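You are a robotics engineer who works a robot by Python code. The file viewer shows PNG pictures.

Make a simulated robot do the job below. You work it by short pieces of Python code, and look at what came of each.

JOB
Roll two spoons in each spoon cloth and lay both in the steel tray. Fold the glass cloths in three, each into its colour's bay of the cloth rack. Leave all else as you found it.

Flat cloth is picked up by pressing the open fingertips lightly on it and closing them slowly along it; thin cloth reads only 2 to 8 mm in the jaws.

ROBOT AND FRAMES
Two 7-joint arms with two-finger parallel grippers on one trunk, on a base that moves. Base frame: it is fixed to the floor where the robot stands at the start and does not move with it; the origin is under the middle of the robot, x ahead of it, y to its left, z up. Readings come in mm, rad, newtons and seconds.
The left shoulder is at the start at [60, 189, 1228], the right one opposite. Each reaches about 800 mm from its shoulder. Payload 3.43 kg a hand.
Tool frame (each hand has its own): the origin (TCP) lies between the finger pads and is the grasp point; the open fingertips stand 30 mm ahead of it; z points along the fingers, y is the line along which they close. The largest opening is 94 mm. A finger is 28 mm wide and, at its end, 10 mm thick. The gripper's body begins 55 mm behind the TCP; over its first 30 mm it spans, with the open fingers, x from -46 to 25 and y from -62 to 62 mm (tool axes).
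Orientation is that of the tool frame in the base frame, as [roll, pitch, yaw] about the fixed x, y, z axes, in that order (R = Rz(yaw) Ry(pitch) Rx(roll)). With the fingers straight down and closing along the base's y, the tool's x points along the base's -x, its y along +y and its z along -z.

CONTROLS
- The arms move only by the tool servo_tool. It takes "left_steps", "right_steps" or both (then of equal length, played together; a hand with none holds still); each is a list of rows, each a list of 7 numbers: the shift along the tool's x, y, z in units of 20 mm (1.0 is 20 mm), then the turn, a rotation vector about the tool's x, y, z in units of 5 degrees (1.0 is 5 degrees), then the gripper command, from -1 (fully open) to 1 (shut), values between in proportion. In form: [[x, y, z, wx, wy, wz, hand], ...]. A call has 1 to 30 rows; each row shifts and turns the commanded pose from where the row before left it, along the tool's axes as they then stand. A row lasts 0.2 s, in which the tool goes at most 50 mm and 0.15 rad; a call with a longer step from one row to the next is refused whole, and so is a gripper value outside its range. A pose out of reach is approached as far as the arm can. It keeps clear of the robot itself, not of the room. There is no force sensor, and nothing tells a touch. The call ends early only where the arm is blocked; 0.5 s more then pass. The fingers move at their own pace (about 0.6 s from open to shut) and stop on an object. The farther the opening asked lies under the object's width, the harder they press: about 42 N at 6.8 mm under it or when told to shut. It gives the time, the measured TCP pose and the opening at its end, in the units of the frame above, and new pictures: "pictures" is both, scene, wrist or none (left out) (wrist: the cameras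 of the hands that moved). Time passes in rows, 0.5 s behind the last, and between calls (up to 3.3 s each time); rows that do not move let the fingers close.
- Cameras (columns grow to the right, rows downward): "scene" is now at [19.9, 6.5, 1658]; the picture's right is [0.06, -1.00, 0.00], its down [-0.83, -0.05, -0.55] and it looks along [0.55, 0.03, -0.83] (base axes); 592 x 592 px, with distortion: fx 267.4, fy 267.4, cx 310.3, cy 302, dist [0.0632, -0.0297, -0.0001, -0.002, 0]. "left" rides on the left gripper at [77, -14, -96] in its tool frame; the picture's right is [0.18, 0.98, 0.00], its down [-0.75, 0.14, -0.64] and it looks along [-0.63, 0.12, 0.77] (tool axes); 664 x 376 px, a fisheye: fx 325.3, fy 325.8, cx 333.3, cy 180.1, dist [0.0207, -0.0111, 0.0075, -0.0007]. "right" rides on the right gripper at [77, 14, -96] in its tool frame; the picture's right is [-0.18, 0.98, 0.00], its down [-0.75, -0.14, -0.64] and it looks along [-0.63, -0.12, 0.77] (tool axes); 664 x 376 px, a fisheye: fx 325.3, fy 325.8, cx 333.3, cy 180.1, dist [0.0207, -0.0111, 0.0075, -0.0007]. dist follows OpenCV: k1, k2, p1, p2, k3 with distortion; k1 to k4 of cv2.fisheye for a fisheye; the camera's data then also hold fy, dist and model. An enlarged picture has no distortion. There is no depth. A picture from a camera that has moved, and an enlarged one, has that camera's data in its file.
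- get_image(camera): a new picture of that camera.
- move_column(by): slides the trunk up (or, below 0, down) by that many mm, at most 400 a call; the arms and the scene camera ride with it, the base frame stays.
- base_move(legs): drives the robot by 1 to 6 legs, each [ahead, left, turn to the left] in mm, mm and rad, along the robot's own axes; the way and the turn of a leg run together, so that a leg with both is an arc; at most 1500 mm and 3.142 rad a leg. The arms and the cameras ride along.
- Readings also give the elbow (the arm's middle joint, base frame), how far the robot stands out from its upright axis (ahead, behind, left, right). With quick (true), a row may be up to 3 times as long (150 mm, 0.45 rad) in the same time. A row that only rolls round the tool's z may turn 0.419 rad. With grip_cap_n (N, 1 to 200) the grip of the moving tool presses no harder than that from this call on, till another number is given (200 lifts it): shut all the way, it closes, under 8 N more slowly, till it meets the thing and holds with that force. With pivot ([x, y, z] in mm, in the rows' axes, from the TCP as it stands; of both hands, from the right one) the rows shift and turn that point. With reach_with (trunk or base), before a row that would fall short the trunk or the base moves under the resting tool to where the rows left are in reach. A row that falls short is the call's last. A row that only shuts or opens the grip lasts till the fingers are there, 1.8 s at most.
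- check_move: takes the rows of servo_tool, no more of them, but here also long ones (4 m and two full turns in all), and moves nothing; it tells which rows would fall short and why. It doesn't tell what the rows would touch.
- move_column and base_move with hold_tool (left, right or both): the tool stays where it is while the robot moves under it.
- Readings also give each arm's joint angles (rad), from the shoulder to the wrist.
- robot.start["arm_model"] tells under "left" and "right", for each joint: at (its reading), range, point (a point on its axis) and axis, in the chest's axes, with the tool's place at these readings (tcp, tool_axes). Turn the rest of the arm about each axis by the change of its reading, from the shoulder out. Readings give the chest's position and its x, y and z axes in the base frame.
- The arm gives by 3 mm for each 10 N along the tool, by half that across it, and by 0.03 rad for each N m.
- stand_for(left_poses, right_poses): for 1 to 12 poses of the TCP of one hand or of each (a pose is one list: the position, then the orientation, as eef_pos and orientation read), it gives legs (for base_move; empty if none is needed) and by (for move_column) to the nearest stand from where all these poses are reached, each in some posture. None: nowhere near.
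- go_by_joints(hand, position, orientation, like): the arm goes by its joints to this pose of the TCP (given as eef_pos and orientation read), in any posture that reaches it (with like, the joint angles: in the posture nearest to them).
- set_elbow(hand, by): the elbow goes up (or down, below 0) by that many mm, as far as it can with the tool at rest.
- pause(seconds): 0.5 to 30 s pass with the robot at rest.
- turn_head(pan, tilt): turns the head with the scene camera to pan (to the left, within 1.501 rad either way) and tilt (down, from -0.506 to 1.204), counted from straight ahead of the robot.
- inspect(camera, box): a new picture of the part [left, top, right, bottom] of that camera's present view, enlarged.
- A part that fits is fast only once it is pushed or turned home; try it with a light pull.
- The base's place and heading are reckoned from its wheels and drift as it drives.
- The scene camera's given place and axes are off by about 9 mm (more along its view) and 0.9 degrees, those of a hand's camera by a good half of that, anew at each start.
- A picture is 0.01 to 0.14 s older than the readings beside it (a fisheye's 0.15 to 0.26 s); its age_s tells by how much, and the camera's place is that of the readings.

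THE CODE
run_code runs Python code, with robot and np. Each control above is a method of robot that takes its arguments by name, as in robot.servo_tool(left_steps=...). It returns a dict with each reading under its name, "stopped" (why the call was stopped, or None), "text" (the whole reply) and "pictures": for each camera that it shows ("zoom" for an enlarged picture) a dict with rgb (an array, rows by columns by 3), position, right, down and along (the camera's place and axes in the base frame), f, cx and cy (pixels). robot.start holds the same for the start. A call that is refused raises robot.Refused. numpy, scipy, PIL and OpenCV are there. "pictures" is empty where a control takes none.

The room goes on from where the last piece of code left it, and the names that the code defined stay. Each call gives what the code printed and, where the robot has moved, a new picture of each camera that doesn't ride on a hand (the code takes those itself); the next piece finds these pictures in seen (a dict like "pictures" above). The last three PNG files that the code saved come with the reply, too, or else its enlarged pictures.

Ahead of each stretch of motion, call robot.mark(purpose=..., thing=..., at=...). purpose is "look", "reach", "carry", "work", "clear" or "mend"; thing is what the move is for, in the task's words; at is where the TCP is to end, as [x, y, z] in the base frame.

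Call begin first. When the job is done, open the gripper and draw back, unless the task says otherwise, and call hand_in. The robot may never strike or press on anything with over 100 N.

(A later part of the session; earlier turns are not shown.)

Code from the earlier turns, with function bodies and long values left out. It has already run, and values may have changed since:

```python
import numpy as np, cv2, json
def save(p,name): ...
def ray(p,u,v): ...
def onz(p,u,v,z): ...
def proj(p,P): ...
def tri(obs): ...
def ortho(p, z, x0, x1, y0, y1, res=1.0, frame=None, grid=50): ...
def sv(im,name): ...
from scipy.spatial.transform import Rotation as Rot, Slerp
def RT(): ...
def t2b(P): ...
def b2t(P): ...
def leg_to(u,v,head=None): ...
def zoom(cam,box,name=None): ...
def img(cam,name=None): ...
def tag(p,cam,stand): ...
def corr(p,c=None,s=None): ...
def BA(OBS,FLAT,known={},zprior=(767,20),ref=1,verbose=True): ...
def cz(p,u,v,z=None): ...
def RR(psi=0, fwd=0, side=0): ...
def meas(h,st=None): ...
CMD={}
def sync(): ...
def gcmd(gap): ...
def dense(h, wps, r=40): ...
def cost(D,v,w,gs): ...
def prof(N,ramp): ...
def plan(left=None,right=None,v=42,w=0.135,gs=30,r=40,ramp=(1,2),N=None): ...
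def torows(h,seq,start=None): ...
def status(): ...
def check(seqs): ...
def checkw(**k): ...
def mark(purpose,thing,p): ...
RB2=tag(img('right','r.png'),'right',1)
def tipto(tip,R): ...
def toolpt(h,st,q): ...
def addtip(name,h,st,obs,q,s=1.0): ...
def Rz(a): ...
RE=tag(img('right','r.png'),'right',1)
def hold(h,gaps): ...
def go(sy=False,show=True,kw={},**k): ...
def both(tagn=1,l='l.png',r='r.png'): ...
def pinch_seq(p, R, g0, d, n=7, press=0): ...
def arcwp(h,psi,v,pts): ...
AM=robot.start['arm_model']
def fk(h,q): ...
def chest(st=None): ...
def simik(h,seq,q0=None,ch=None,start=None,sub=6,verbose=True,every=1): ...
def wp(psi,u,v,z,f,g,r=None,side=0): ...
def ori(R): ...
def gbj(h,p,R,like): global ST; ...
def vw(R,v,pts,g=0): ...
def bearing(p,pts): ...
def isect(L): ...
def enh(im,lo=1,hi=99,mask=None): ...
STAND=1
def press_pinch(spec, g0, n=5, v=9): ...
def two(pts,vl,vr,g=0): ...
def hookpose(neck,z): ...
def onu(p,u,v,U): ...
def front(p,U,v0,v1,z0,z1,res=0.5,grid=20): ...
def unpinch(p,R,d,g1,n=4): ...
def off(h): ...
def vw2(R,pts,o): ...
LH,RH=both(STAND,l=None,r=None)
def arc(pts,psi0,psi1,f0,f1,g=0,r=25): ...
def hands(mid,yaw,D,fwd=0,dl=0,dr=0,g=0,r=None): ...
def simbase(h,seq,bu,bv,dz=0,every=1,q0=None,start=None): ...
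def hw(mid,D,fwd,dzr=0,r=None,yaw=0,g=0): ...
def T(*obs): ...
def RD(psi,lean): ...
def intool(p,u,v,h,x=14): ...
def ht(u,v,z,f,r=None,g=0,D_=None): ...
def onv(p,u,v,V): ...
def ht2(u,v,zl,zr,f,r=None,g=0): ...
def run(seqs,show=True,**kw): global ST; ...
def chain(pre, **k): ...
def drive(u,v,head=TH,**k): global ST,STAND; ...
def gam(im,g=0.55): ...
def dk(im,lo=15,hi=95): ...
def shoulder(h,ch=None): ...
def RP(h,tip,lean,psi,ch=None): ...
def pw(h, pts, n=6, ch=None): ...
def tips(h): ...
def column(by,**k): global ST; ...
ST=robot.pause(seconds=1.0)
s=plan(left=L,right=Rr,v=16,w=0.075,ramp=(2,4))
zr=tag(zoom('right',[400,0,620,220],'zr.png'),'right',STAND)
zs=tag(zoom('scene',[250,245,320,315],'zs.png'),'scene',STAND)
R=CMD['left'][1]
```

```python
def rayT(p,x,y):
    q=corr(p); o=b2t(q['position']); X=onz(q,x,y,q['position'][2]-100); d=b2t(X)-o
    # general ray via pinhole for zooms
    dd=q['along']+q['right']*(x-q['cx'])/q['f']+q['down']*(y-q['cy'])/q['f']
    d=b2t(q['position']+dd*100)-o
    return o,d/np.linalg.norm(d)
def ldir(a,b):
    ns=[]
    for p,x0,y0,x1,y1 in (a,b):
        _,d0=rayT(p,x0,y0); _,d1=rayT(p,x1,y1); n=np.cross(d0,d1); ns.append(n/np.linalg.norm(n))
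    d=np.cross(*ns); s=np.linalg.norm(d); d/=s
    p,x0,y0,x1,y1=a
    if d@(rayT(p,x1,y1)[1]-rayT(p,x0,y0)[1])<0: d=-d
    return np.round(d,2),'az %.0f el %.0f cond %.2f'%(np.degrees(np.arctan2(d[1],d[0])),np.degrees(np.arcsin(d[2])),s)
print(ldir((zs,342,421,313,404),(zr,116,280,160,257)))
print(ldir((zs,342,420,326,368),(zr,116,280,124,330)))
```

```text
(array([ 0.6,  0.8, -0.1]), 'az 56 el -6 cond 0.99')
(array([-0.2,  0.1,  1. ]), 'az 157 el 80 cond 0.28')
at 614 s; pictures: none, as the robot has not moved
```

```python
def azs(h,p):
    d=np.array(p,float)-shoulder(h); return np.degrees(np.arctan2(d[1],d[0]))
tl=tips('left'); tr=tips('right')
R=CMD['left'][1]; psi0=np.degrees(np.arctan2(-R[1,0],-R[0,0])); print(psi0)
L=pw('left',[(*tl,6,psi0,0),(340,-470,1298,6,-70,0)],n=4)
W=(295,-595,1140)
Rr=pw('right',[(*tr,72,azs('right',tr),48),(*W,80,azs('right',W),46)],n=4)
s=plan(left=L,right=Rr,v=16,w=0.07,ramp=(2,4))
print(len(s['left']))
q=simik('right',s['right'],every=5)
check(s)
mark('reach','blue glass cloth',Rr[-1][0])
run(s)
zs=tag(zoom('scene',[245,245,345,345],'zs.png'),'scene',STAND)
pr=tag(img('right','r.png'),'right',STAND)
```

```text
-30.05694501426357
13
r 0 [245.0, -690.0, 1150.0] [-0.33, 0.4, 1.47, 1.62, 0.01, -1.62, -0.01] 
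r 5 [256.0, -651.0, 1148.0] [-0.42, 0.47, 1.46, 1.51, 0.0, -1.62, 0.01] 
r 10 [268.0, -614.0, 1146.0] [-0.49, 0.55, 1.43, 1.4, 0.0, -1.62, 0.0] 
r 12 [269.0, -609.0, 1145.0] [-0.5, 0.56, 1.42, 1.38, -0.0, -1.62, -0.0] 
13 rows: every row is in reach
left at [ 336.9 -471.  1327.1] err [-0.  -1.3 -0.7] rot err [-0.2 -0.6 -0.4] gap 2.3 q [-0.12, 0.11, 0.65, 1.44, 0.0, 0.83, -1.11]
right at [ 267.3 -609.  1146.1] err [-1.8  0.3  0.9] rot err [-0.2  0.2  0.2] gap 46.0 q [-0.5, 0.55, 1.43, 1.4, -0.0, -1.62, -0.0]
t 617.0 stopped None base [-135.6 -614.9] chest z 1412.3 out [520.0, 256.0, 263.0, 277.0]
at 617 s; pictures: scene, zs.png, r.png
```

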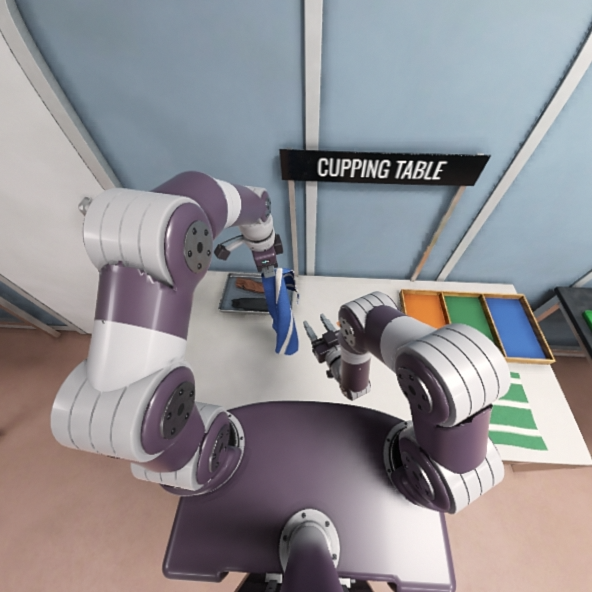

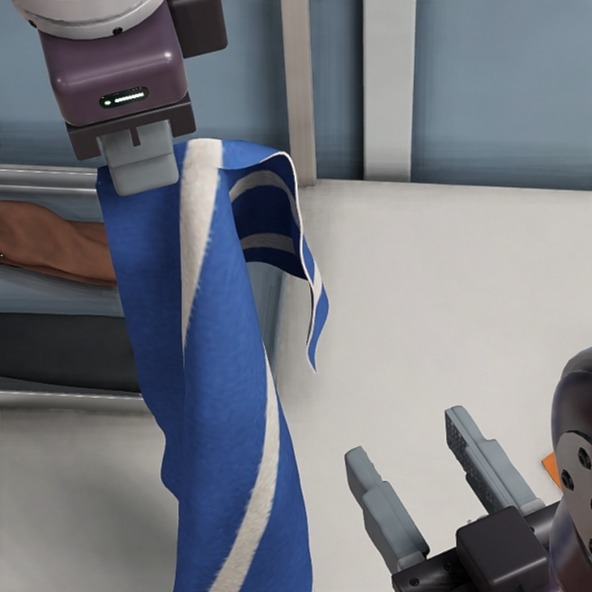

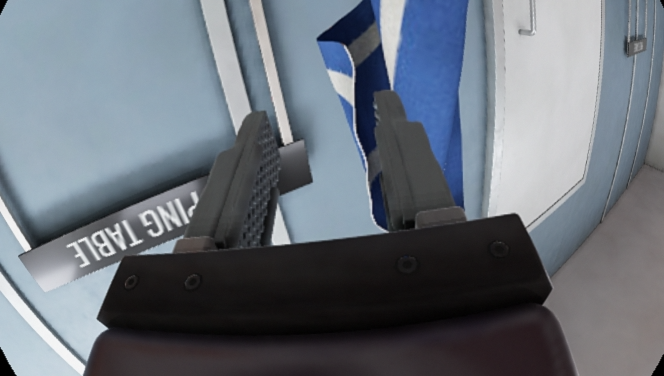

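```python
zr=tag(zoom('right',[280,0,420,140],'zr.png'),'right',STAND)
zs=tag(zoom('scene',[275,268,320,313],'zs.png'),'scene',STAND)
pl=tag(img('left','l.png'),'left',STAND)
```

```text
at 620 s; pictures: zr.png, zs.png, l.png
```

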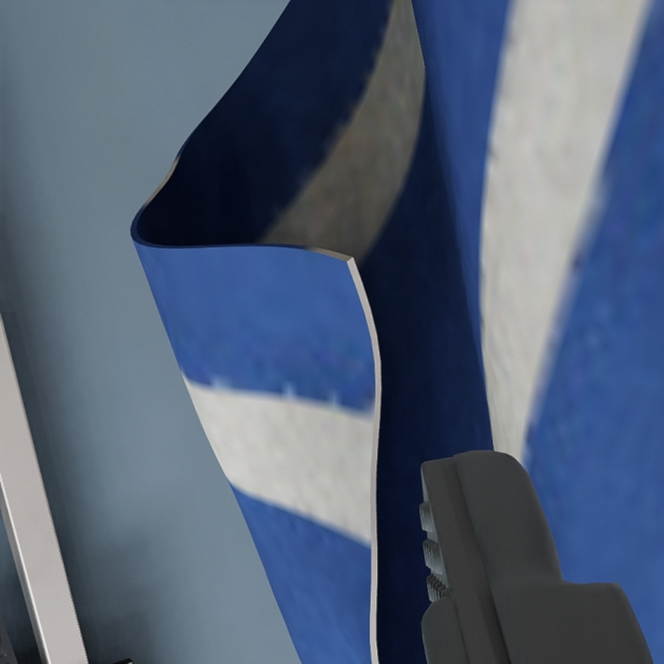

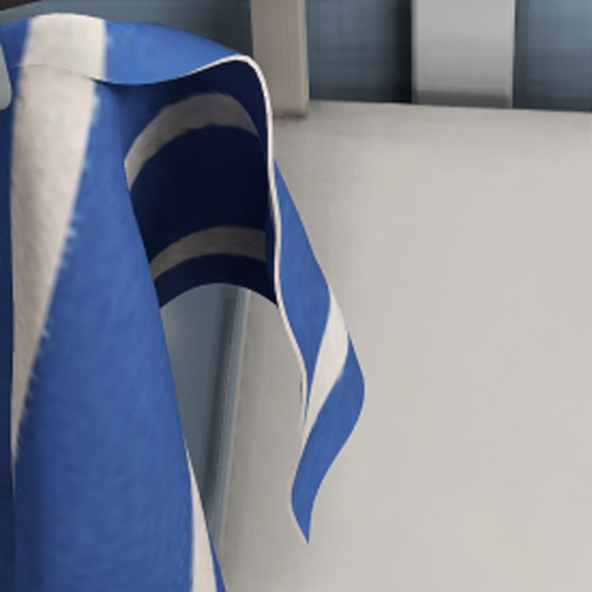

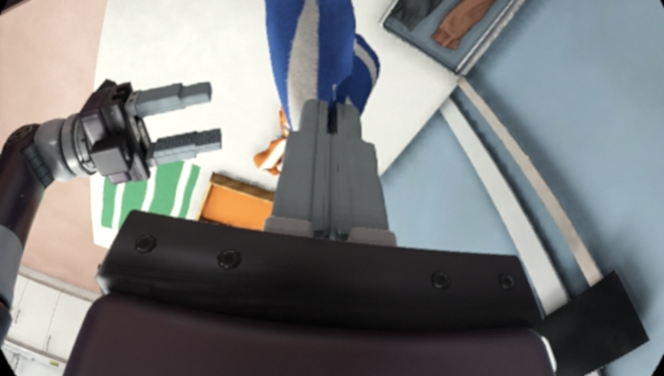

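```python
print('B',T((zs,308,542),(zr,351,260)))
def match(pa,ptsA,pb,curveB):
    cb=np.array(curveB,float); dens=np.concatenate([np.linspace(cb[i],cb[i+1],30) for i in range(len(cb)-1)])
    for x,y in ptsA:
        best=None
        for X,Y in dens:
            P,r=T((pa,x,y),(pb,X,Y))
            e=max(r)
            if best is None or e<best[0]: best=(e,P,(round(X),round(Y)))
        print((x,y),best)
match(zs,[(314,515),(330,470),(352,430),(364,395)],zr,[(351,260),(305,250),(220,246),(150,245),(135,236),(178,158),(290,0)])
match(zs,[(293,495),(303,425),(302,370),(278,295)],zr,[(351,260),(377,360),(374,540),(375,660)])
print(np.round(b2t(corr(zr)['position'])),tips('right'),meas('right')[0])
```

```text
B (array([ 345.1, -544.5, 1116.2]), [1.2, 1.2])
(314, 515) (0.0, array([ 355.4, -546.1, 1114.1]), (299, 250))
(330, 470) (0.1, array([ 369.9, -549. , 1113.3]), (241, 247))
(352, 430) (0.1, array([ 383.5, -553.7, 1112.2]), (179, 245))
(364, 395) (0.0, array([ 396.1, -555.9, 1110.4]), (136, 237))
(293, 495) (0.0, array([ 345.1, -542.3, 1139.2]), (376, 416))
(303, 425) (0.0, array([ 347.6, -545.2, 1167.1]), (374, 586))
(302, 370) (0.3, array([ 352.9, -544.6, 1182.7]), (375, 660))
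(278, 295) (1.2, array([ 368.7, -536.8, 1190.4]), (375, 660))
[ 162. -649. 1091.] [ 295. -595. 1140.] [ 267.3 -609.  1146.1]
at 620 s; pictures: none, as the robot has not moved
```

```python
zs2=tag(zoom('scene',[260,280,335,355],'zs.png'),'scene',STAND)
def onzT(p,x,y,z):
    o,d=rayT(p,x,y); return np.round(o+d*(z-o[2])/d[2],1)
for x,y in ((226,588),(190,460),(160,305)):
    print([onzT(zs,x,y,z).tolist() for z in (1180,1140,1110)])
for x,y in ((492,440),(482,300),(484,200),(512,0)):
    o,d=rayT(zr,x,y); print([np.round(o+d*(u-o[0])/d[0]).tolist() for u in (280,300,320)])
```

```text
[[292.5, -532.4, 1180.0], [316.5, -528.4, 1140.0], [334.4, -525.3, 1110.0]]
[[327.2, -520.4, 1180.0], [353.2, -515.7, 1140.0], [372.6, -512.1, 1110.0]]
[[371.8, -508.4, 1180.0], [400.4, -502.9, 1140.0], [421.8, -498.8, 1110.0]]
[[280.0, -566.0, 1128.0], [300.0, -552.0, 1134.0], [320.0, -538.0, 1141.0]]
[[280.0, -566.0, 1114.0], [300.0, -552.0, 1118.0], [320.0, -538.0, 1122.0]]
[[280.0, -565.0, 1105.0], [300.0, -551.0, 1107.0], [320.0, -537.0, 1109.0]]
[[280.0, -560.0, 1088.0], [300.0, -545.0, 1088.0], [320.0, -530.0, 1088.0]]
at 620 s; pictures: zs.png
```

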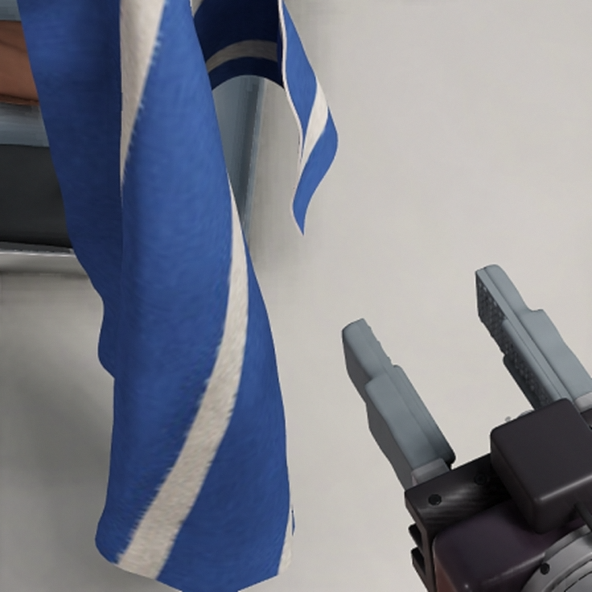

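```python
B=np.array([345,-544.5,1116.]); a=29.0
R=RP('right',B,82,azs('right',B)); print(azs('right',B))
zt=R[:,2]; n=np.array([-np.sin(np.radians(a)),np.cos(np.radians(a)),0])
P=B-14*n+[0,0,11]+zt*1
s=plan(right=[(P-zt*45,R,46,10),(P,R,46)],v=14,ramp=(1,3))
print(P,len(s['right']))
mark('reach','blue glass cloth',P)
run(s)
zr=tag(zoom('right',[220,30,460,270],'zr.png'),'right',STAND)
zs=tag(zoom('scene',[275,268,335,328],'zs.png'),'scene',STAND)
```

```text
31.24680462515956
[ 352.6 -556.2 1126.9] 10
left at [ 337.1 -470.7 1327. ] err [ 0.2 -1.1 -0.8] rot err [-0.2 -0.6 -0.4] gap 2.3 q [-0.12, 0.11, 0.65, 1.44, 0.0, 0.83, -1.11]
right at [ 352.5 -554.9 1127.8] err [-0.1  1.4  0.9] rot err [-0.2  0.2  0.4] gap 46.0 q [-0.49, 0.79, 1.22, 1.1, -0.05, -1.39, 0.0]
t 622.4 stopped None base [-135.6 -614.9] chest z 1412.3 out [532.0, 256.0, 263.0, 277.0]
at 623 s; pictures: scene, zr.png, zs.png
```

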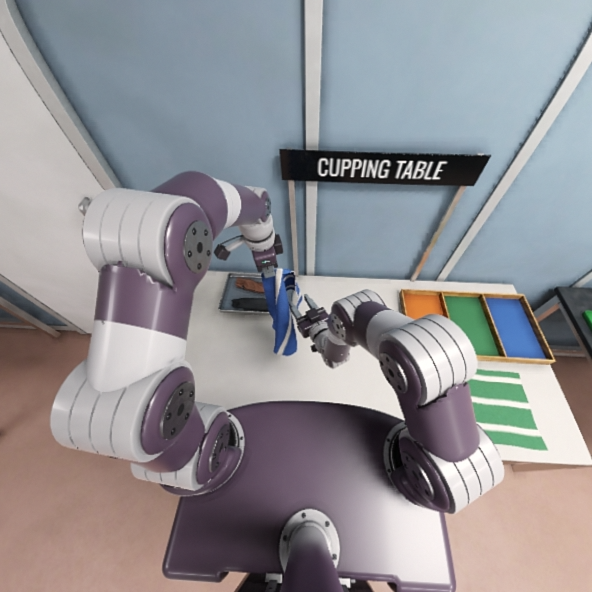

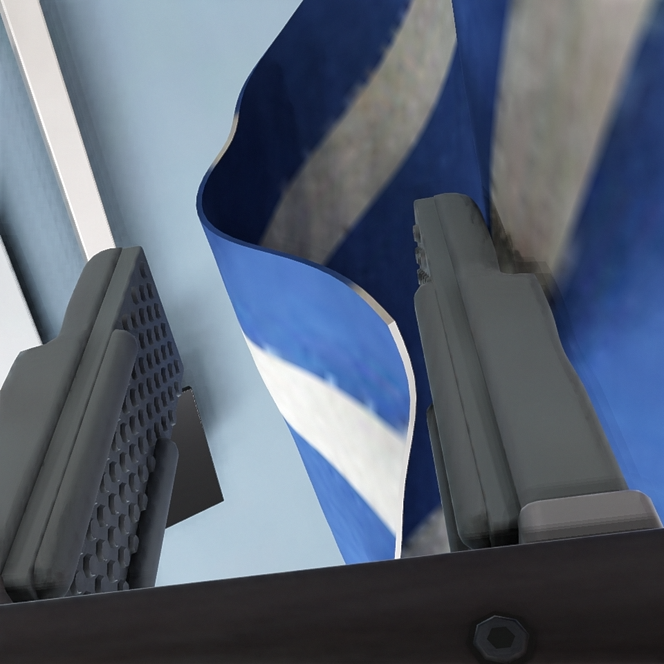

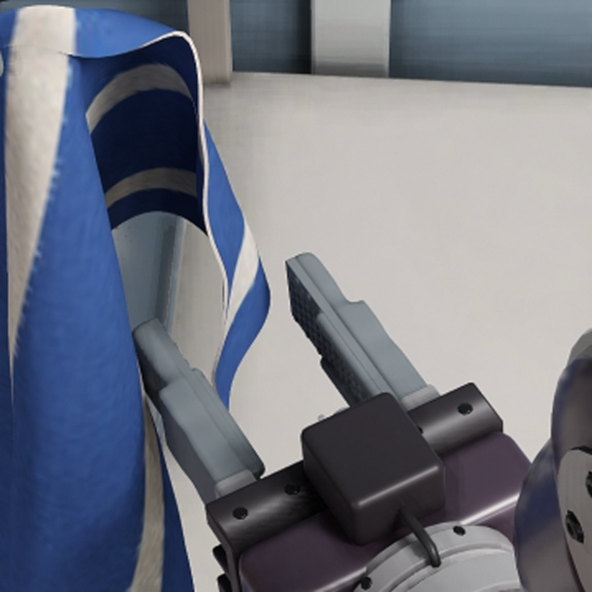

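```python
o,d=rayT(zr,396,322); p,R=meas('right')
for t in (100,110,120,130,140): print(t,np.round(R.T@(o+d*t-p),1),np.round(o+d*t,1))
o0=np.array([162.,-649,1091]); d0=B-o0; d0/=np.linalg.norm(d0)
A=np.c_[d,-d0]; t=np.linalg.lstsq(A,o0-o,rcond=None)[0]; X=o+d*t[0]; print(X,o0+d0*t[1],R.T@(X-p))
```

```text
100 [ 20.2  17.7 -18.2] [ 325.4 -550.8 1110.4]
110 [14.7 17.8 -9.9] [ 333.  -546.  1114.7]
120 [ 9.1 17.9 -1.6] [ 340.7 -541.2 1119. ]
130 [ 3.6 18.   6.7] [ 348.3 -536.3 1123.2]
140 [-1.9 18.1 15.1] [ 356.  -531.5 1127.5]
[ 331.7 -546.8 1113.9] [ 333.9 -550.8 1114.5] [ 15.7  17.8 -11.4]
at 623 s; pictures: none, as the robot has not moved
```

```python
p,R=CMD['right']
P2=p+R[:,0]*4+R[:,1]*5
seq=[(p+(P2-p)*min(1,i/3),R,46*(1-i/6)) for i in range(1,7)]+[(P2,R,0)]
run({'right':seq})
zr=tag(zoom('right',[220,30,460,270],'zr.png'),'right',STAND)
zs=tag(zoom('scene',[275,268,335,328],'zs.png'),'scene',STAND)
print(ST['right_finger_gap'])
```

```text
left at [ 337.  -470.8 1327. ] err [ 0.1 -1.2 -0.8] rot err [-0.2 -0.6 -0.4] gap 2.3 q [-0.12, 0.11, 0.65, 1.44, 0.0, 0.83, -1.11]
right at [ 347.9 -551.1 1123.2] err [-1.6  1.1  0.3] rot err [ 0.2 -0.1  0.3] gap 2.3 q [-0.52, 0.81, 1.22, 1.09, -0.04, -1.4, 0.0]
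t 631.3 stopped None base [-135.6 -614.9] chest z 1412.3 out [520.0, 256.0, 263.0, 277.0]
2.3
at 631 s; pictures: scene, zr.png, zs.png
```

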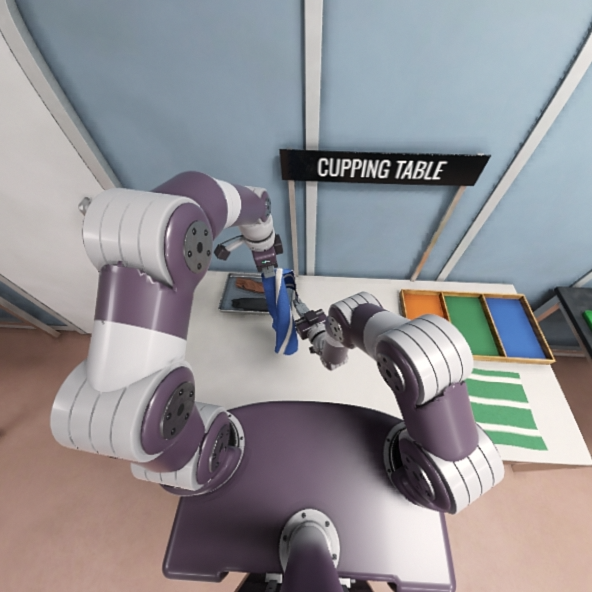

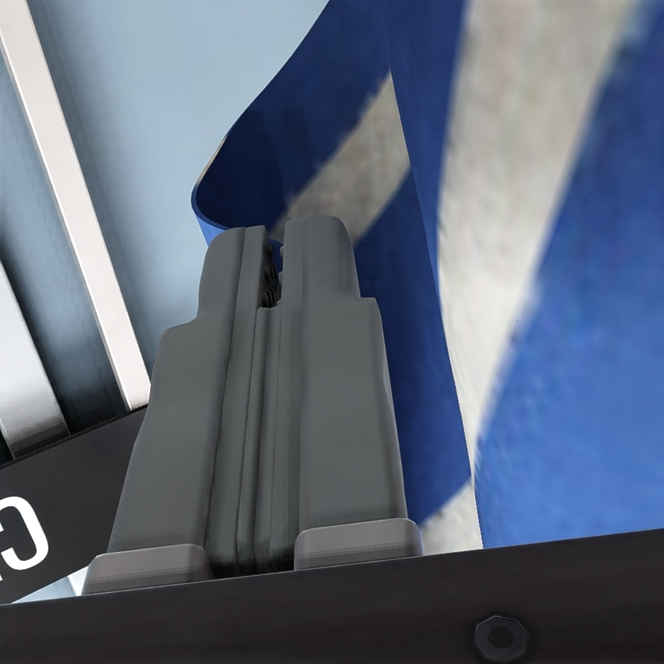

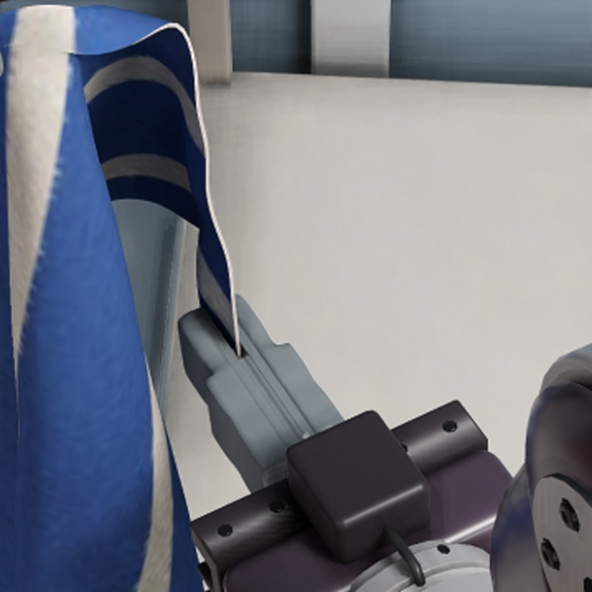

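```python
z1=tag(zoom('scene',[470,380,592,502],'z1.png'),'scene',STAND)
z2=tag(zoom('scene',[390,240,570,420],'z2.png'),'scene',STAND)
sv(ortho(corr(z2),835,280,760,-1640,-960,res=0.8,frame=t2b),'o.png')
print({k:v for k,v in robot.start.items() if k in ('stands out','text')})
```

```text
{'text': 'time_s: 0.0\nleft_eef_pos: [328.7, 425.8, 949.8]\nleft_orientation: [-3.139, 0.0, 3.141]\nleft_finger_gap: 94.1\nleft_joint angles: [0.724, 0.581, 0.504, 1.756, 0.0, 0.3, -0.724]\nleft_elbow: [243.0, 348.5, 1405.4]\nright_eef_pos: [326.3, -127.2, 1003.7]\nright_orientation: [-3.139, -0.002, 3.141]\nright_finger_gap: 94.1\nright_joint angles: [-0.227, 0.374, 0.365, 2.229, 0.0, 0.175, 0.229]\nright_elbow: [247.7, -144.6, 1469.6]\ntrunk travel left (down, up): [-800.0, 190.0]\nrobot x, y, heading: [-1.6, -0.7, 0.002]\nstands out: [382.0, 230.0, 488.0, 266.0]\nchest position: [1.5, 1.2, 1227.0]\nchest axes: [[1.0, 0.0, -0.0013], [0.0, 1.0, -0.001], [0.0013, 0.001, 1.0]]\nhead pan, tilt: [0.063, 0.981]', 'stands out': [382.0, 230.0, 488.0, 266.0]}
at 631 s; pictures: z1.png, z2.png, o.png
```

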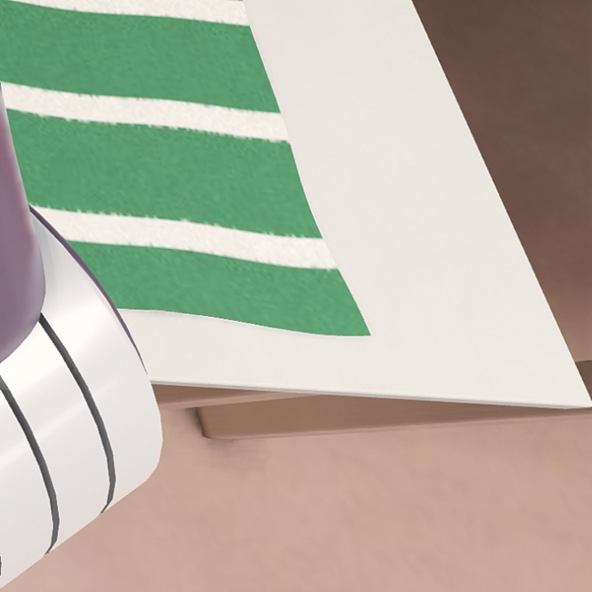

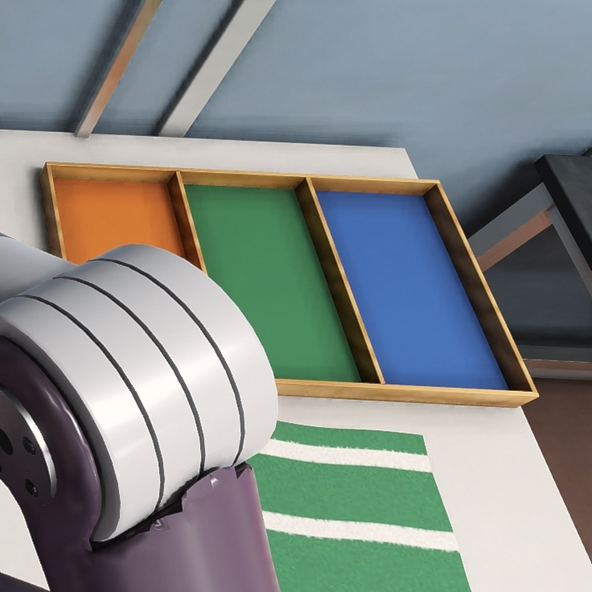

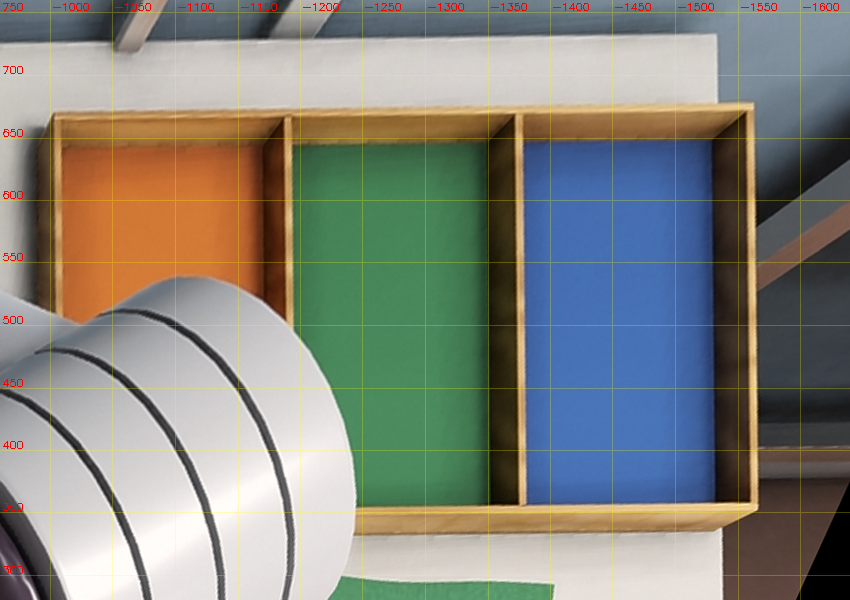

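```python
print('leg foot',cz(z1,207,437,0),cz(z1,198,410,0),cz(z1,238,441,0),'corner',cz(z1,591,406,800))
print('post foot',cz(z2,78,137,800),cz(z2,92,137,800),'table far corner',cz(z2,405,148,800))
z3=tag(zoom('scene',[270,110,500,340],'z3.png'),'scene',STAND)
```

```text
leg foot [   20.1 -1807.1     0. ] [   48.6 -1805.9     0. ] [   18.2 -1844.      0. ] corner [   -1.7 -1570.6   800. ]
post foot [  747.  -1071.5   800. ] [  748.5 -1092.9   800. ] table far corner [  761.6 -1566.1   800. ]
at 631 s; pictures: z3.png
```

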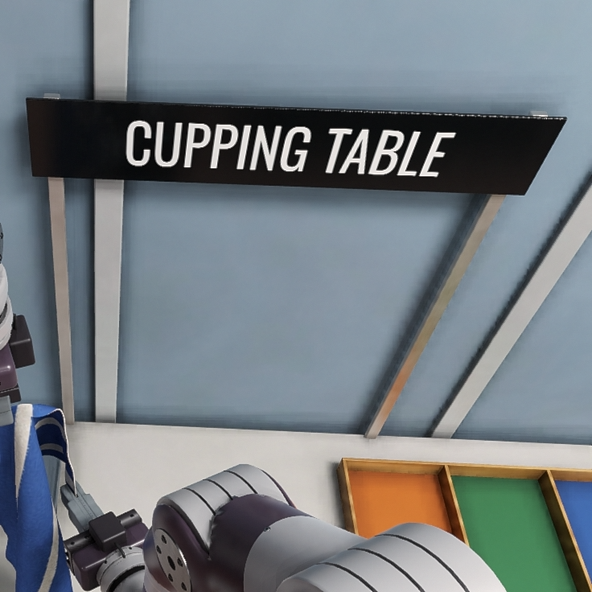

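```python
z1=tag(zoom('scene',[500,425,592,517]),'scene',STAND)
im=enh(z1['rgb']).copy()
for P,c in (((20,-1807),(255,0,0)),((25,-1540),(0,255,0))):
    pts=proj(corr(z1),t2b(np.array([[P[0],P[1],z] for z in (0,200,400,600,760)],float)))
    for x,y in pts: cv2.circle(im,(int(x),int(y)),3,c,-1)
    print(np.round(pts))
sv(im,'z1.png')
ps=tag(img('scene'),'scene',STAND)
sv(cv2.resize(gam(ps['rgb']),None,fx=1.7,fy=1.7,interpolation=cv2.INTER_CUBIC),'s.png')
```

```text
[[ 85. 292.]
 [234. 283.]
 [423. 272.]
 [670. 257.]
 [928. 241.]]
[[-203.  266.]
 [ -87.  253.]
 [  58.  238.]
 [ 248.  219.]
 [ 446.  198.]]
at 631 s; pictures: z1.png, s.png
```

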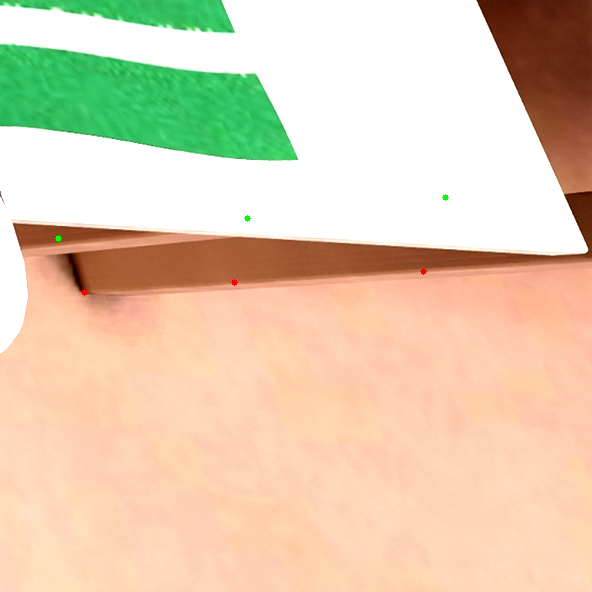

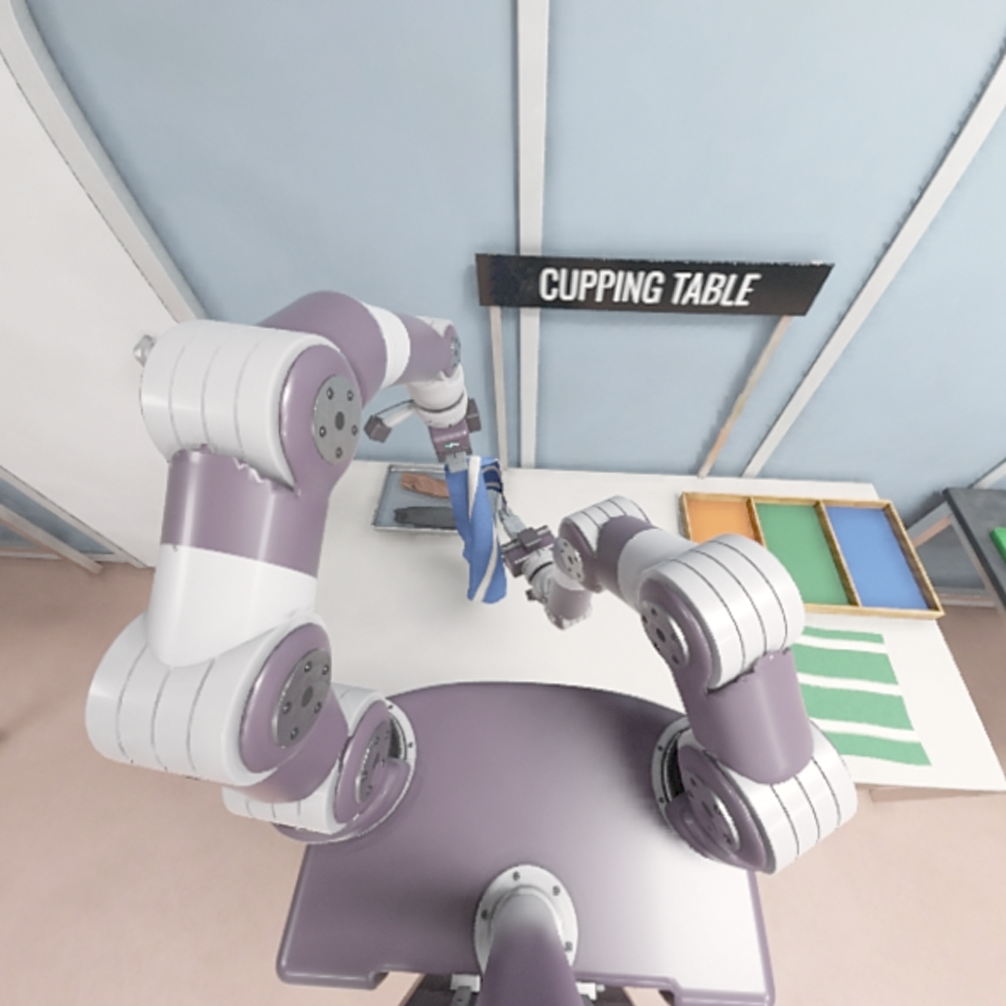

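```python
def chfor(bu,bv,hd,z):
    return (np.array([bu+2,bv+4.0,z]),Rot.from_euler('z',hd,degrees=True).as_matrix())
print(chest()[0],b2t(np.r_[ST['robot x, y, heading'][:2],0]))
def ik(h,p1,R1,ch,q0,it=60):
    q=np.array(q0,float); cp,cR=ch; lo,hi=np.array(AM[h]['range']).T
    pt=cR.T@(np.array(p1)-cp); Rt=cR.T@R1
    for _ in range(it):
        p,R,pts,ax=fk(h,q); er=np.r_[(pt-p)/1000,0.3*Rot.from_matrix(Rt@R.T).as_rotvec()]
        if np.linalg.norm(er)<1e-5: break
        J=np.r_[np.cross(ax,p-pts).T/1000,0.3*ax.T]
        dq=J.T@np.linalg.solve(J@J.T+1e-4*np.eye(6),er)
        q=np.clip(q+np.clip(dq,-.2,.2),lo,hi)
    p,R,pts,_=fk(h,q)
    return q,np.linalg.norm(pt-p),(pts@cR.T+cp)
q=np.array(ST['left_joint angles']); p,R,pts,ax=fk('left',q); print(np.round(pts),np.round(p)); print(np.round(ax,2))
print([round(float(np.linalg.norm(pts[i+1]-pts[i]))) for i in range(6)],np.linalg.norm(p-pts[5]))
```

```text
[-132.6 -608.9 1412.3] [-135.6 -614.9    0. ]
[[ 58. 188. -99.]
 [ 58. 188.   1.]
 [ 75. 185. 159.]
 [208. 169. 250.]
 [298. 158. 228.]
 [446. 140. 119.]
 [454. 139.  50.]] [469. 137. -84.]
[[-0.  -0.   1. ]
 [ 0.1  1.   0. ]
 [ 0.1  1.   0. ]
 [ 0.1  1.   0. ]
 [-0.8  0.1  0.6]
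 [ 0.1  1.  -0. ]
 [-0.1  0.   1. ]]
[100, 159, 163, 93, 184, 70] 205.00031771503953
at 631 s; pictures: none, as the robot has not moved
```

```python
def planar_ok(h,dist,ztip,lean,zc):
    # arm plane along +u with base heading 0; returns q, error
    ch=(np.array([0,0,zc]),np.eye(3)); sh=shoulder(h,ch)
    tip=np.array([sh[0]+dist,sh[1],ztip]); R=RR(0,lean)
    q,e,pts=ik(h,tipto(tip,R),R,ch,[0,0.4,0.6,1.3,0,0.4,0])
    p,Rr,_,_=fk(h,q); e2=np.degrees(Rot.from_matrix(R@Rr.T).magnitude())
    return q,e+e2*3
for zc in (1412,1350,1300,1250):
    for zt in (1290,1230,1080,930,815):
        row=[]
        for lean in (0,10,20,30,40):
            best=0
            for dist in range(360,760,10):
                q,e=planar_ok('left',dist,zt,lean,zc)
                if e<1 and q[5]<0.93 and q[3]>0.25: best=dist
            row.append(best)
        print(zc,zt,row)
```

```text
1412 1290 [410, 530, 630, 700, 740]
1412 1230 [480, 570, 650, 710, 740]
1412 1080 [540, 610, 660, 690, 720]
1412 930 [530, 580, 610, 640, 660]
1412 815 [470, 500, 540, 560, 560]
1350 1290 [0, 450, 580, 670, 730]
1350 1230 [410, 530, 620, 690, 740]
1350 1080 [520, 600, 660, 700, 730]
1350 930 [540, 600, 640, 670, 690]
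1350 815 [510, 550, 580, 610, 610]
1300 1290 [0, 0, 520, 640, 710]
1300 1230 [0, 470, 590, 680, 730]
1300 1080 [500, 590, 660, 710, 740]
1300 930 [540, 610, 650, 680, 710]
1300 815 [530, 570, 610, 640, 660]
1250 1290 [0, 0, 390, 590, 680]
1250 1230 [0, 0, 540, 650, 720]
1250 1080 [470, 570, 650, 700, 740]
1250 930 [540, 610, 660, 700, 720]
1250 815 [540, 590, 630, 660, 680]
at 631 s; pictures: none, as the robot has not moved
```

```python
tl=tips('left'); tr=tips('right')
e=np.array([np.cos(np.radians(47)),np.sin(np.radians(47)),0])
EL=np.array([466,-320,1280.]); ER=EL-e*226
L=pw('left',[(*tl,6,-70,0),(*EL,12,-133,0)],n=8)
Rr=pw('right',[(*tr,82,31.2,0),(*ER,9,47,0)],n=8)
s=plan(left=L,right=Rr,v=20,w=0.085,ramp=(2,4))
print(len(s['left']))
qL=simik('left',s['left'],every=4); qR=simik('right',s['right'],every=4)
def armdist(qL,qR,ch=None):
    cp,cR=chest() if ch is None else ch; out=[]
    for a,b in zip(qL,qR):
        S=[]
        for h,q in (('left',a),('right',b)):
            p,R,pts,_=fk(h,q); P=np.r_[pts[2:],[p]]
            S.append(np.concatenate([np.linspace(P[i],P[i+1],8) for i in range(len(P)-1)]))
        out.append(np.linalg.norm(S[0][:,None]-S[1][None],axis=2).min())
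    return np.round(out)
print(armdist(qL,qR)); print([round(float(np.linalg.norm(a[0]+a[1][:,2]*15-b[0]-b[1][:,2]*15))) for a,b in zip(s['left'],s['right'])])
check(s)
```

```text
19
l 0 [339.0, -467.0, 1327.0] [-0.11, 0.12, 0.64, 1.43, 0.0, 0.84, -1.14] 
l 4 [368.0, -432.0, 1323.0] [-0.03, 0.21, 0.62, 1.35, 0.0, 0.84, -1.47] 
l 8 [398.0, -395.0, 1319.0] [0.05, 0.31, 0.58, 1.24, 0.0, 0.85, -1.83] 
l 12 [429.0, -358.0, 1314.0] [0.12, 0.44, 0.53, 1.12, 0.0, 0.87, -2.17] 
l 16 [455.0, -327.0, 1310.0] [0.17, 0.56, 0.47, 1.0, 0.0, 0.91, -2.46] 
l 18 [460.0, -321.0, 1309.0] [0.18, 0.58, 0.46, 0.97, 0.0, 0.92, -2.51] 
r 0 [348.0, -551.0, 1127.0] [-0.52, 0.78, 1.21, 1.12, -0.03, -1.37, -0.01] 
r 4 [337.0, -538.0, 1172.0] [-0.56, 0.43, 1.13, 1.42, 0.0, -0.95, -0.05] 
r 8 [326.0, -523.0, 1220.0] [-0.6, 0.24, 0.92, 1.56, 0.0, -0.37, -0.08] 
r 12 [317.0, -506.0, 1266.0] [-0.64, 0.56, 0.12, 1.86, -0.01, 0.14, -0.1] 
r 16 [309.0, -491.0, 1303.0] [-0.67, 0.65, -0.02, 1.62, -0.0, 0.69, -0.13] 
r 18 [308.0, -488.0, 1310.0] [-0.68, 0.67, -0.04, 1.57, -0.0, 0.78, -0.14] 
[218. 211. 202. 194. 187. 182. 179. 177. 177. 178. 182. 186. 192. 199. 197. 185. 176. 170. 167.]
[204, 197, 189, 181, 175, 170, 168, 167, 167, 170, 174, 180, 187, 195, 205, 213, 219, 224, 226]
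19 rows: every row is in reach
at 631 s; pictures: scene
```

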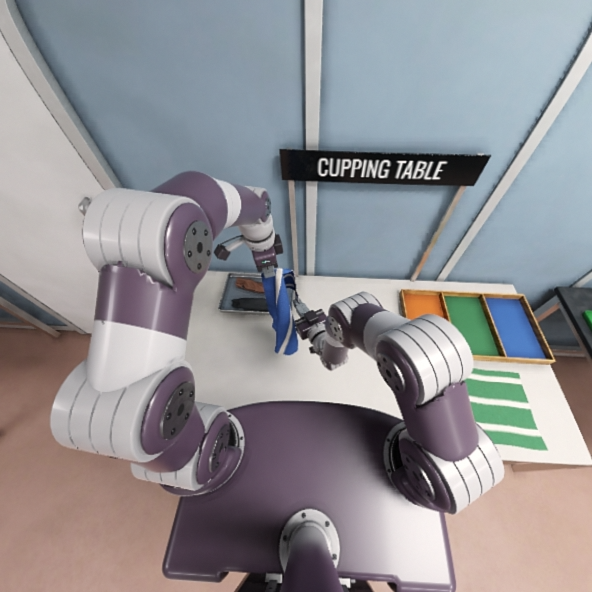

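```python
L=pw('left',[(*tl,6,-70,0),(*EL,16,-133,0)],n=12)
Rr=pw('right',[(*tr,82,31.2,0),(*ER,10,47,0)],n=12)
s=plan(left=L,right=Rr,v=20,w=0.08,ramp=(2,4))
mark('work','blue glass cloth',Rr[-1][0])
run(s)
ST=robot.pause(seconds=1.0)
pl,pr=both(STAND)
zs=tag(zoom('scene',[170,200,370,400],'zs.png'),'scene',STAND)
```

```text
left at [ 457.7 -322.5 1308.6] err [-0.2 -0.9 -0.2] rot err [-0.2 -0.4 -0.2] gap 2.3 q [0.18, 0.48, 0.56, 1.03, 0.0, 0.78, -2.5]
right at [ 305.8 -487.  1309.4] err [-2.   1.6 -0.1] rot err [0.  0.2 0.3] gap 2.3 q [-0.68, 0.46, 0.38, 1.34, 0.0, 0.78, -0.14]
t 636.4 stopped None base [-135.6 -614.9] chest z 1416.3 out [630.0, 256.0, 371.0, 280.0]
at 637 s; pictures: scene, l.png, r.png, zs.png
```

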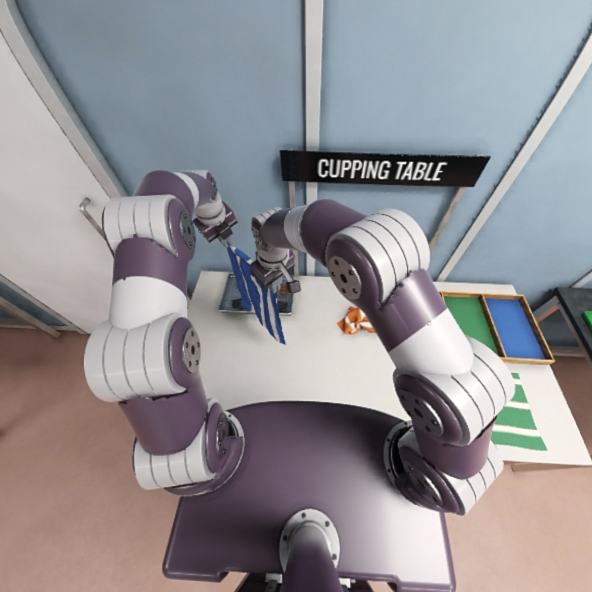

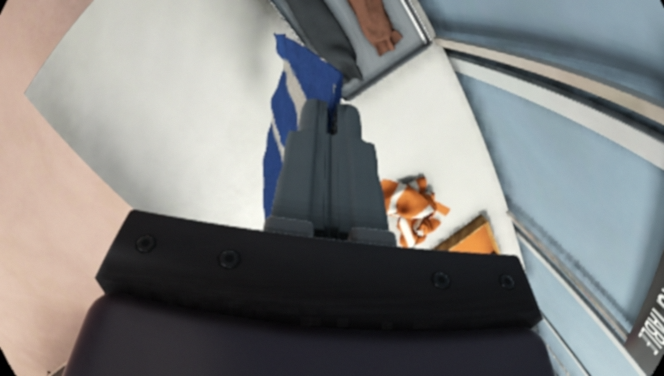

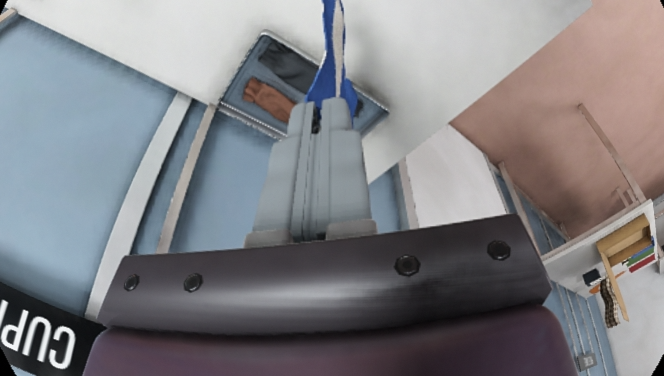

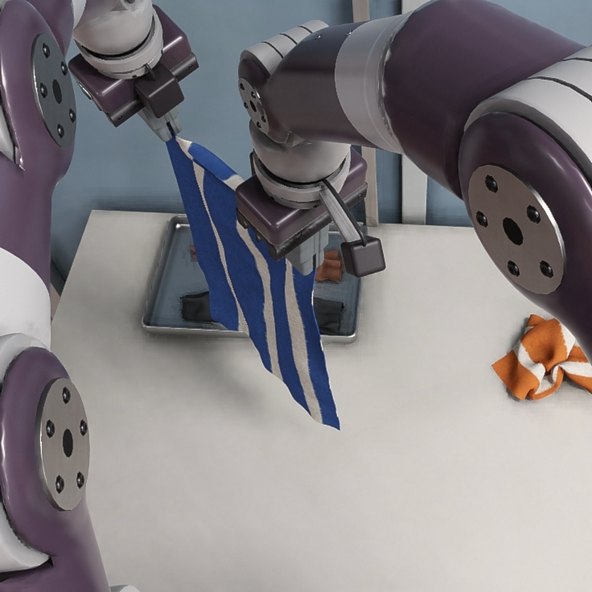

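```python
zs=tag(zoom('scene',[210,230,330,350],'zs.png'),'scene',STAND)
zl=tag(zoom('left',[220,0,440,220],'zl.png'),'left',STAND)
zr=tag(zoom('right',[240,0,400,160],'zr.png'),'right',STAND)
print(tips('left'),tips('right'))
```

```text
[ 466. -320. 1280.] [ 311.9 -485.3 1280. ]
at 637 s; pictures: zs.png, zl.png, zr.png
```

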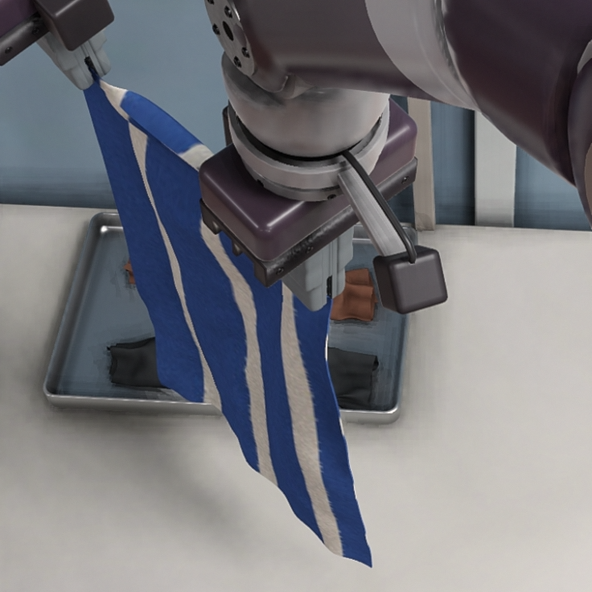

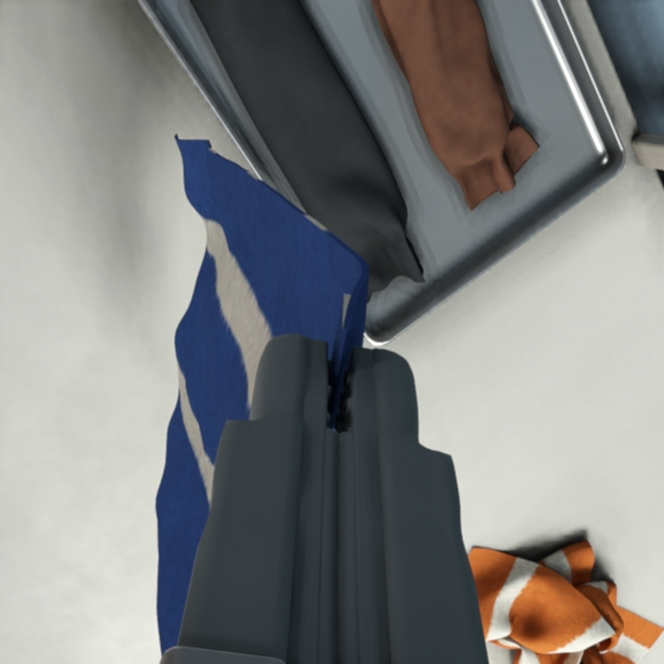

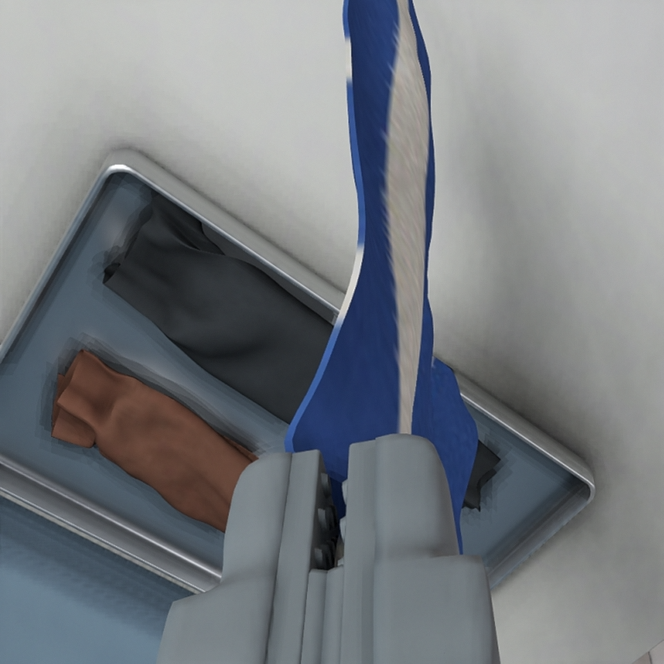

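```python
print('D',T((zs,160,384),(zl,177,137)),T((zs,160,384),(zl,210,142)))
print('s1',T((zs,205,402),(zl,205,219)),T((zs,221,412),(zl,208,250)))
print('s2',T((zs,257,471),(zl,178,365)),T((zs,277,486),(zl,180,400)))
for z in (860,875,890): print(z,cz(zs,372,567,z))
# ortho of the hanging plane
def hangview(p,A,Bp,z0,z1,res=0.8,m=60):
    A=np.array(A,float);Bp=np.array(Bp,float); e=(A-Bp)[:2]; Lh=np.linalg.norm(e); e/=Lh
    return ortho(corr(p),0,z0,z1,-m,Lh+m,res=res,frame=lambda P:t2b(np.c_[Bp[0]+P[:,1]*e[0],Bp[1]+P[:,1]*e[1],P[:,0]]),grid=50)
sv(hangview(zs,tips('left'),tips('right'),800,1340),'h.png')
```

```text
D (array([ 473.5, -294.4,  901.8]), [1.4, 1.4]) (array([ 481.9, -299.6,  896.8]), [9.9, 9.9])
s1 (array([ 459.8, -335.7,  899.9]), [1.8, 1.8]) (array([ 451. , -350.4,  899.3]), [1.3, 1.3])
s2 (array([ 395.2, -391.3,  903.5]), [2.1, 2.1]) (array([ 382.5, -409.4,  903.3]), [1.8, 1.8])
860 [ 334.7 -488.4  860. ]
875 [ 328. -490.  875.]
890 [ 321.3 -491.7  890. ]
at 637 s; pictures: h.png
```

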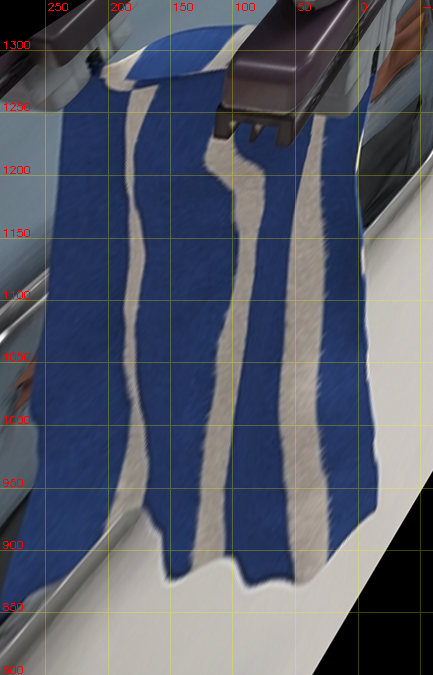

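```python
c=[]
def scan(name,o,dep=0):
    if isinstance(o,dict) and 'rgb' in o and 'along' in o:
        a=RT().T@np.array(o['along'],float); c.append((round(float(a[0]),2),name,o.get('cam'),o['rgb'].shape,np.round(b2t(o['position'])).tolist(),np.round(a,2).tolist()))
    elif isinstance(o,dict) and dep<2:
        for k,v in list(o.items()): scan(name+'[%r]'%(k,),v,dep+1)
    elif isinstance(o,(list,tuple)) and dep<2 and len(o)<20:
        for k,v in enumerate(o): scan(name+'[%d]'%k,v,dep+1)
for k,v in list(globals().items()):
    if not k.startswith('_') and k not in('c',): scan(k,v)
c.sort(key=lambda x:x[0])
for x in c[:25]: print(x)
print(len(c))
import glob,os; print(sorted(glob.glob('*.png')))
```

```text
(-0.11, 'pl', 'left', (376, 664, 3), [472.0, -263.0, 1416.0], [-0.11, -0.5, -0.86])
(-0.11, 'zl', 'left', (664, 664, 3), [472.0, -263.0, 1416.0], [-0.11, -0.5, -0.86])
(0.03, 'RE', 'right', (376, 664, 3), [139.0, -933.0, 940.0], [0.03, 0.79, -0.62])
(0.03, 'RG', 'right', (376, 664, 3), [157.0, -866.0, 950.0], [0.03, 0.74, -0.67])
(0.1, 'zr0', 'right', (664, 664, 3), [294.0, -487.0, 928.0], [0.1, 0.64, -0.77])
(0.11, 'RBz', 'right', (664, 664, 3), [46.0, -298.0, 981.0], [0.11, 0.63, -0.77])
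(0.11, 'RB2', 'right', (376, 664, 3), [46.0, -298.0, 981.0], [0.11, 0.63, -0.77])
(0.11, 'RC', 'right', (376, 664, 3), [73.0, -255.0, 913.0], [0.11, 0.77, -0.62])
(0.11, 'RCz', 'right', (664, 664, 3), [73.0, -255.0, 913.0], [0.11, 0.77, -0.62])
(0.11, 'RH', 'right', (376, 664, 3), [83.0, -574.0, 953.0], [0.11, 0.63, -0.77])
(0.12, 'LD', 'left', (376, 664, 3), [257.0, -116.0, 974.0], [0.12, -0.63, -0.77])
(0.12, 'RHz', 'right', (664, 664, 3), [188.0, -607.0, 1026.0], [0.12, 0.64, -0.76])
(0.12, 'LHz', 'left', (664, 664, 3), [191.0, -293.0, 1027.0], [0.12, -0.63, -0.77])
(0.12, 'Rz_', None, (664, 664, 3), [81.0, -575.0, 934.0], [0.12, 0.63, -0.77])
(0.12, 'zr1', 'right', (664, 664, 3), [294.0, -485.0, 956.0], [0.12, 0.63, -0.76])
(0.12, 'zl1', 'left', (664, 664, 3), [296.0, -110.0, 957.0], [0.12, -0.63, -0.77])
(0.14, 'LH', 'left', (376, 664, 3), [67.0, -269.0, 951.0], [0.14, -0.63, -0.77])
(0.14, 'Lz', None, (664, 664, 3), [68.0, -268.0, 934.0], [0.14, -0.63, -0.77])
(0.19, 'LG', 'left', (376, 664, 3), [113.0, -402.0, 959.0], [0.19, -0.61, -0.77])
(0.2, 'LE', 'left', (376, 664, 3), [135.0, -345.0, 952.0], [0.2, -0.61, -0.77])
(0.24, 'LF', 'left', (376, 664, 3), [344.0, -76.0, 968.0], [0.24, -0.59, -0.77])
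(0.35, 'RF', 'right', (376, 664, 3), [134.0, -281.0, 960.0], [0.35, 0.65, -0.67])
(0.53, 'S0', 'scene', (592, 592, 3), [-330.0, -209.0, 1658.0], [0.53, -0.15, -0.83])
(0.53, 'Z1', 'scene', (592, 592, 3), [-330.0, -209.0, 1658.0], [0.53, -0.15, -0.83])
(0.53, 'Z2', 'scene', (592, 592, 3), [-330.0, -209.0, 1658.0], [0.53, -0.15, -0.83])
73
['h.png', 'l.png', 'lz.png', 'o.png', 'o2.png', 'r.png', 'rz.png', 's.png', 'z.png', 'z1.png', 'z2.png', 'z3.png', 'z5.png', 'zb.png', 'zl.png', 'zo.png', 'zr.png', 'zs.png']
at 637 s; pictures: none, as the robot has not moved
```

```python
sv(np.vstack([np.hstack([gam(RB2['rgb']),gam(RH['rgb'])]),np.hstack([gam(LH['rgb']),gam(RE['rgb'])])]),'o.png')
print([(n,globals()[n].get('stand')) for n in ('RB2','RH','LH','RE','RG')])
```

```text
[('RB2', 1), ('RH', 3), ('LH', 3), ('RE', 1), ('RG', 1)]
at 637 s; pictures: o.png
```

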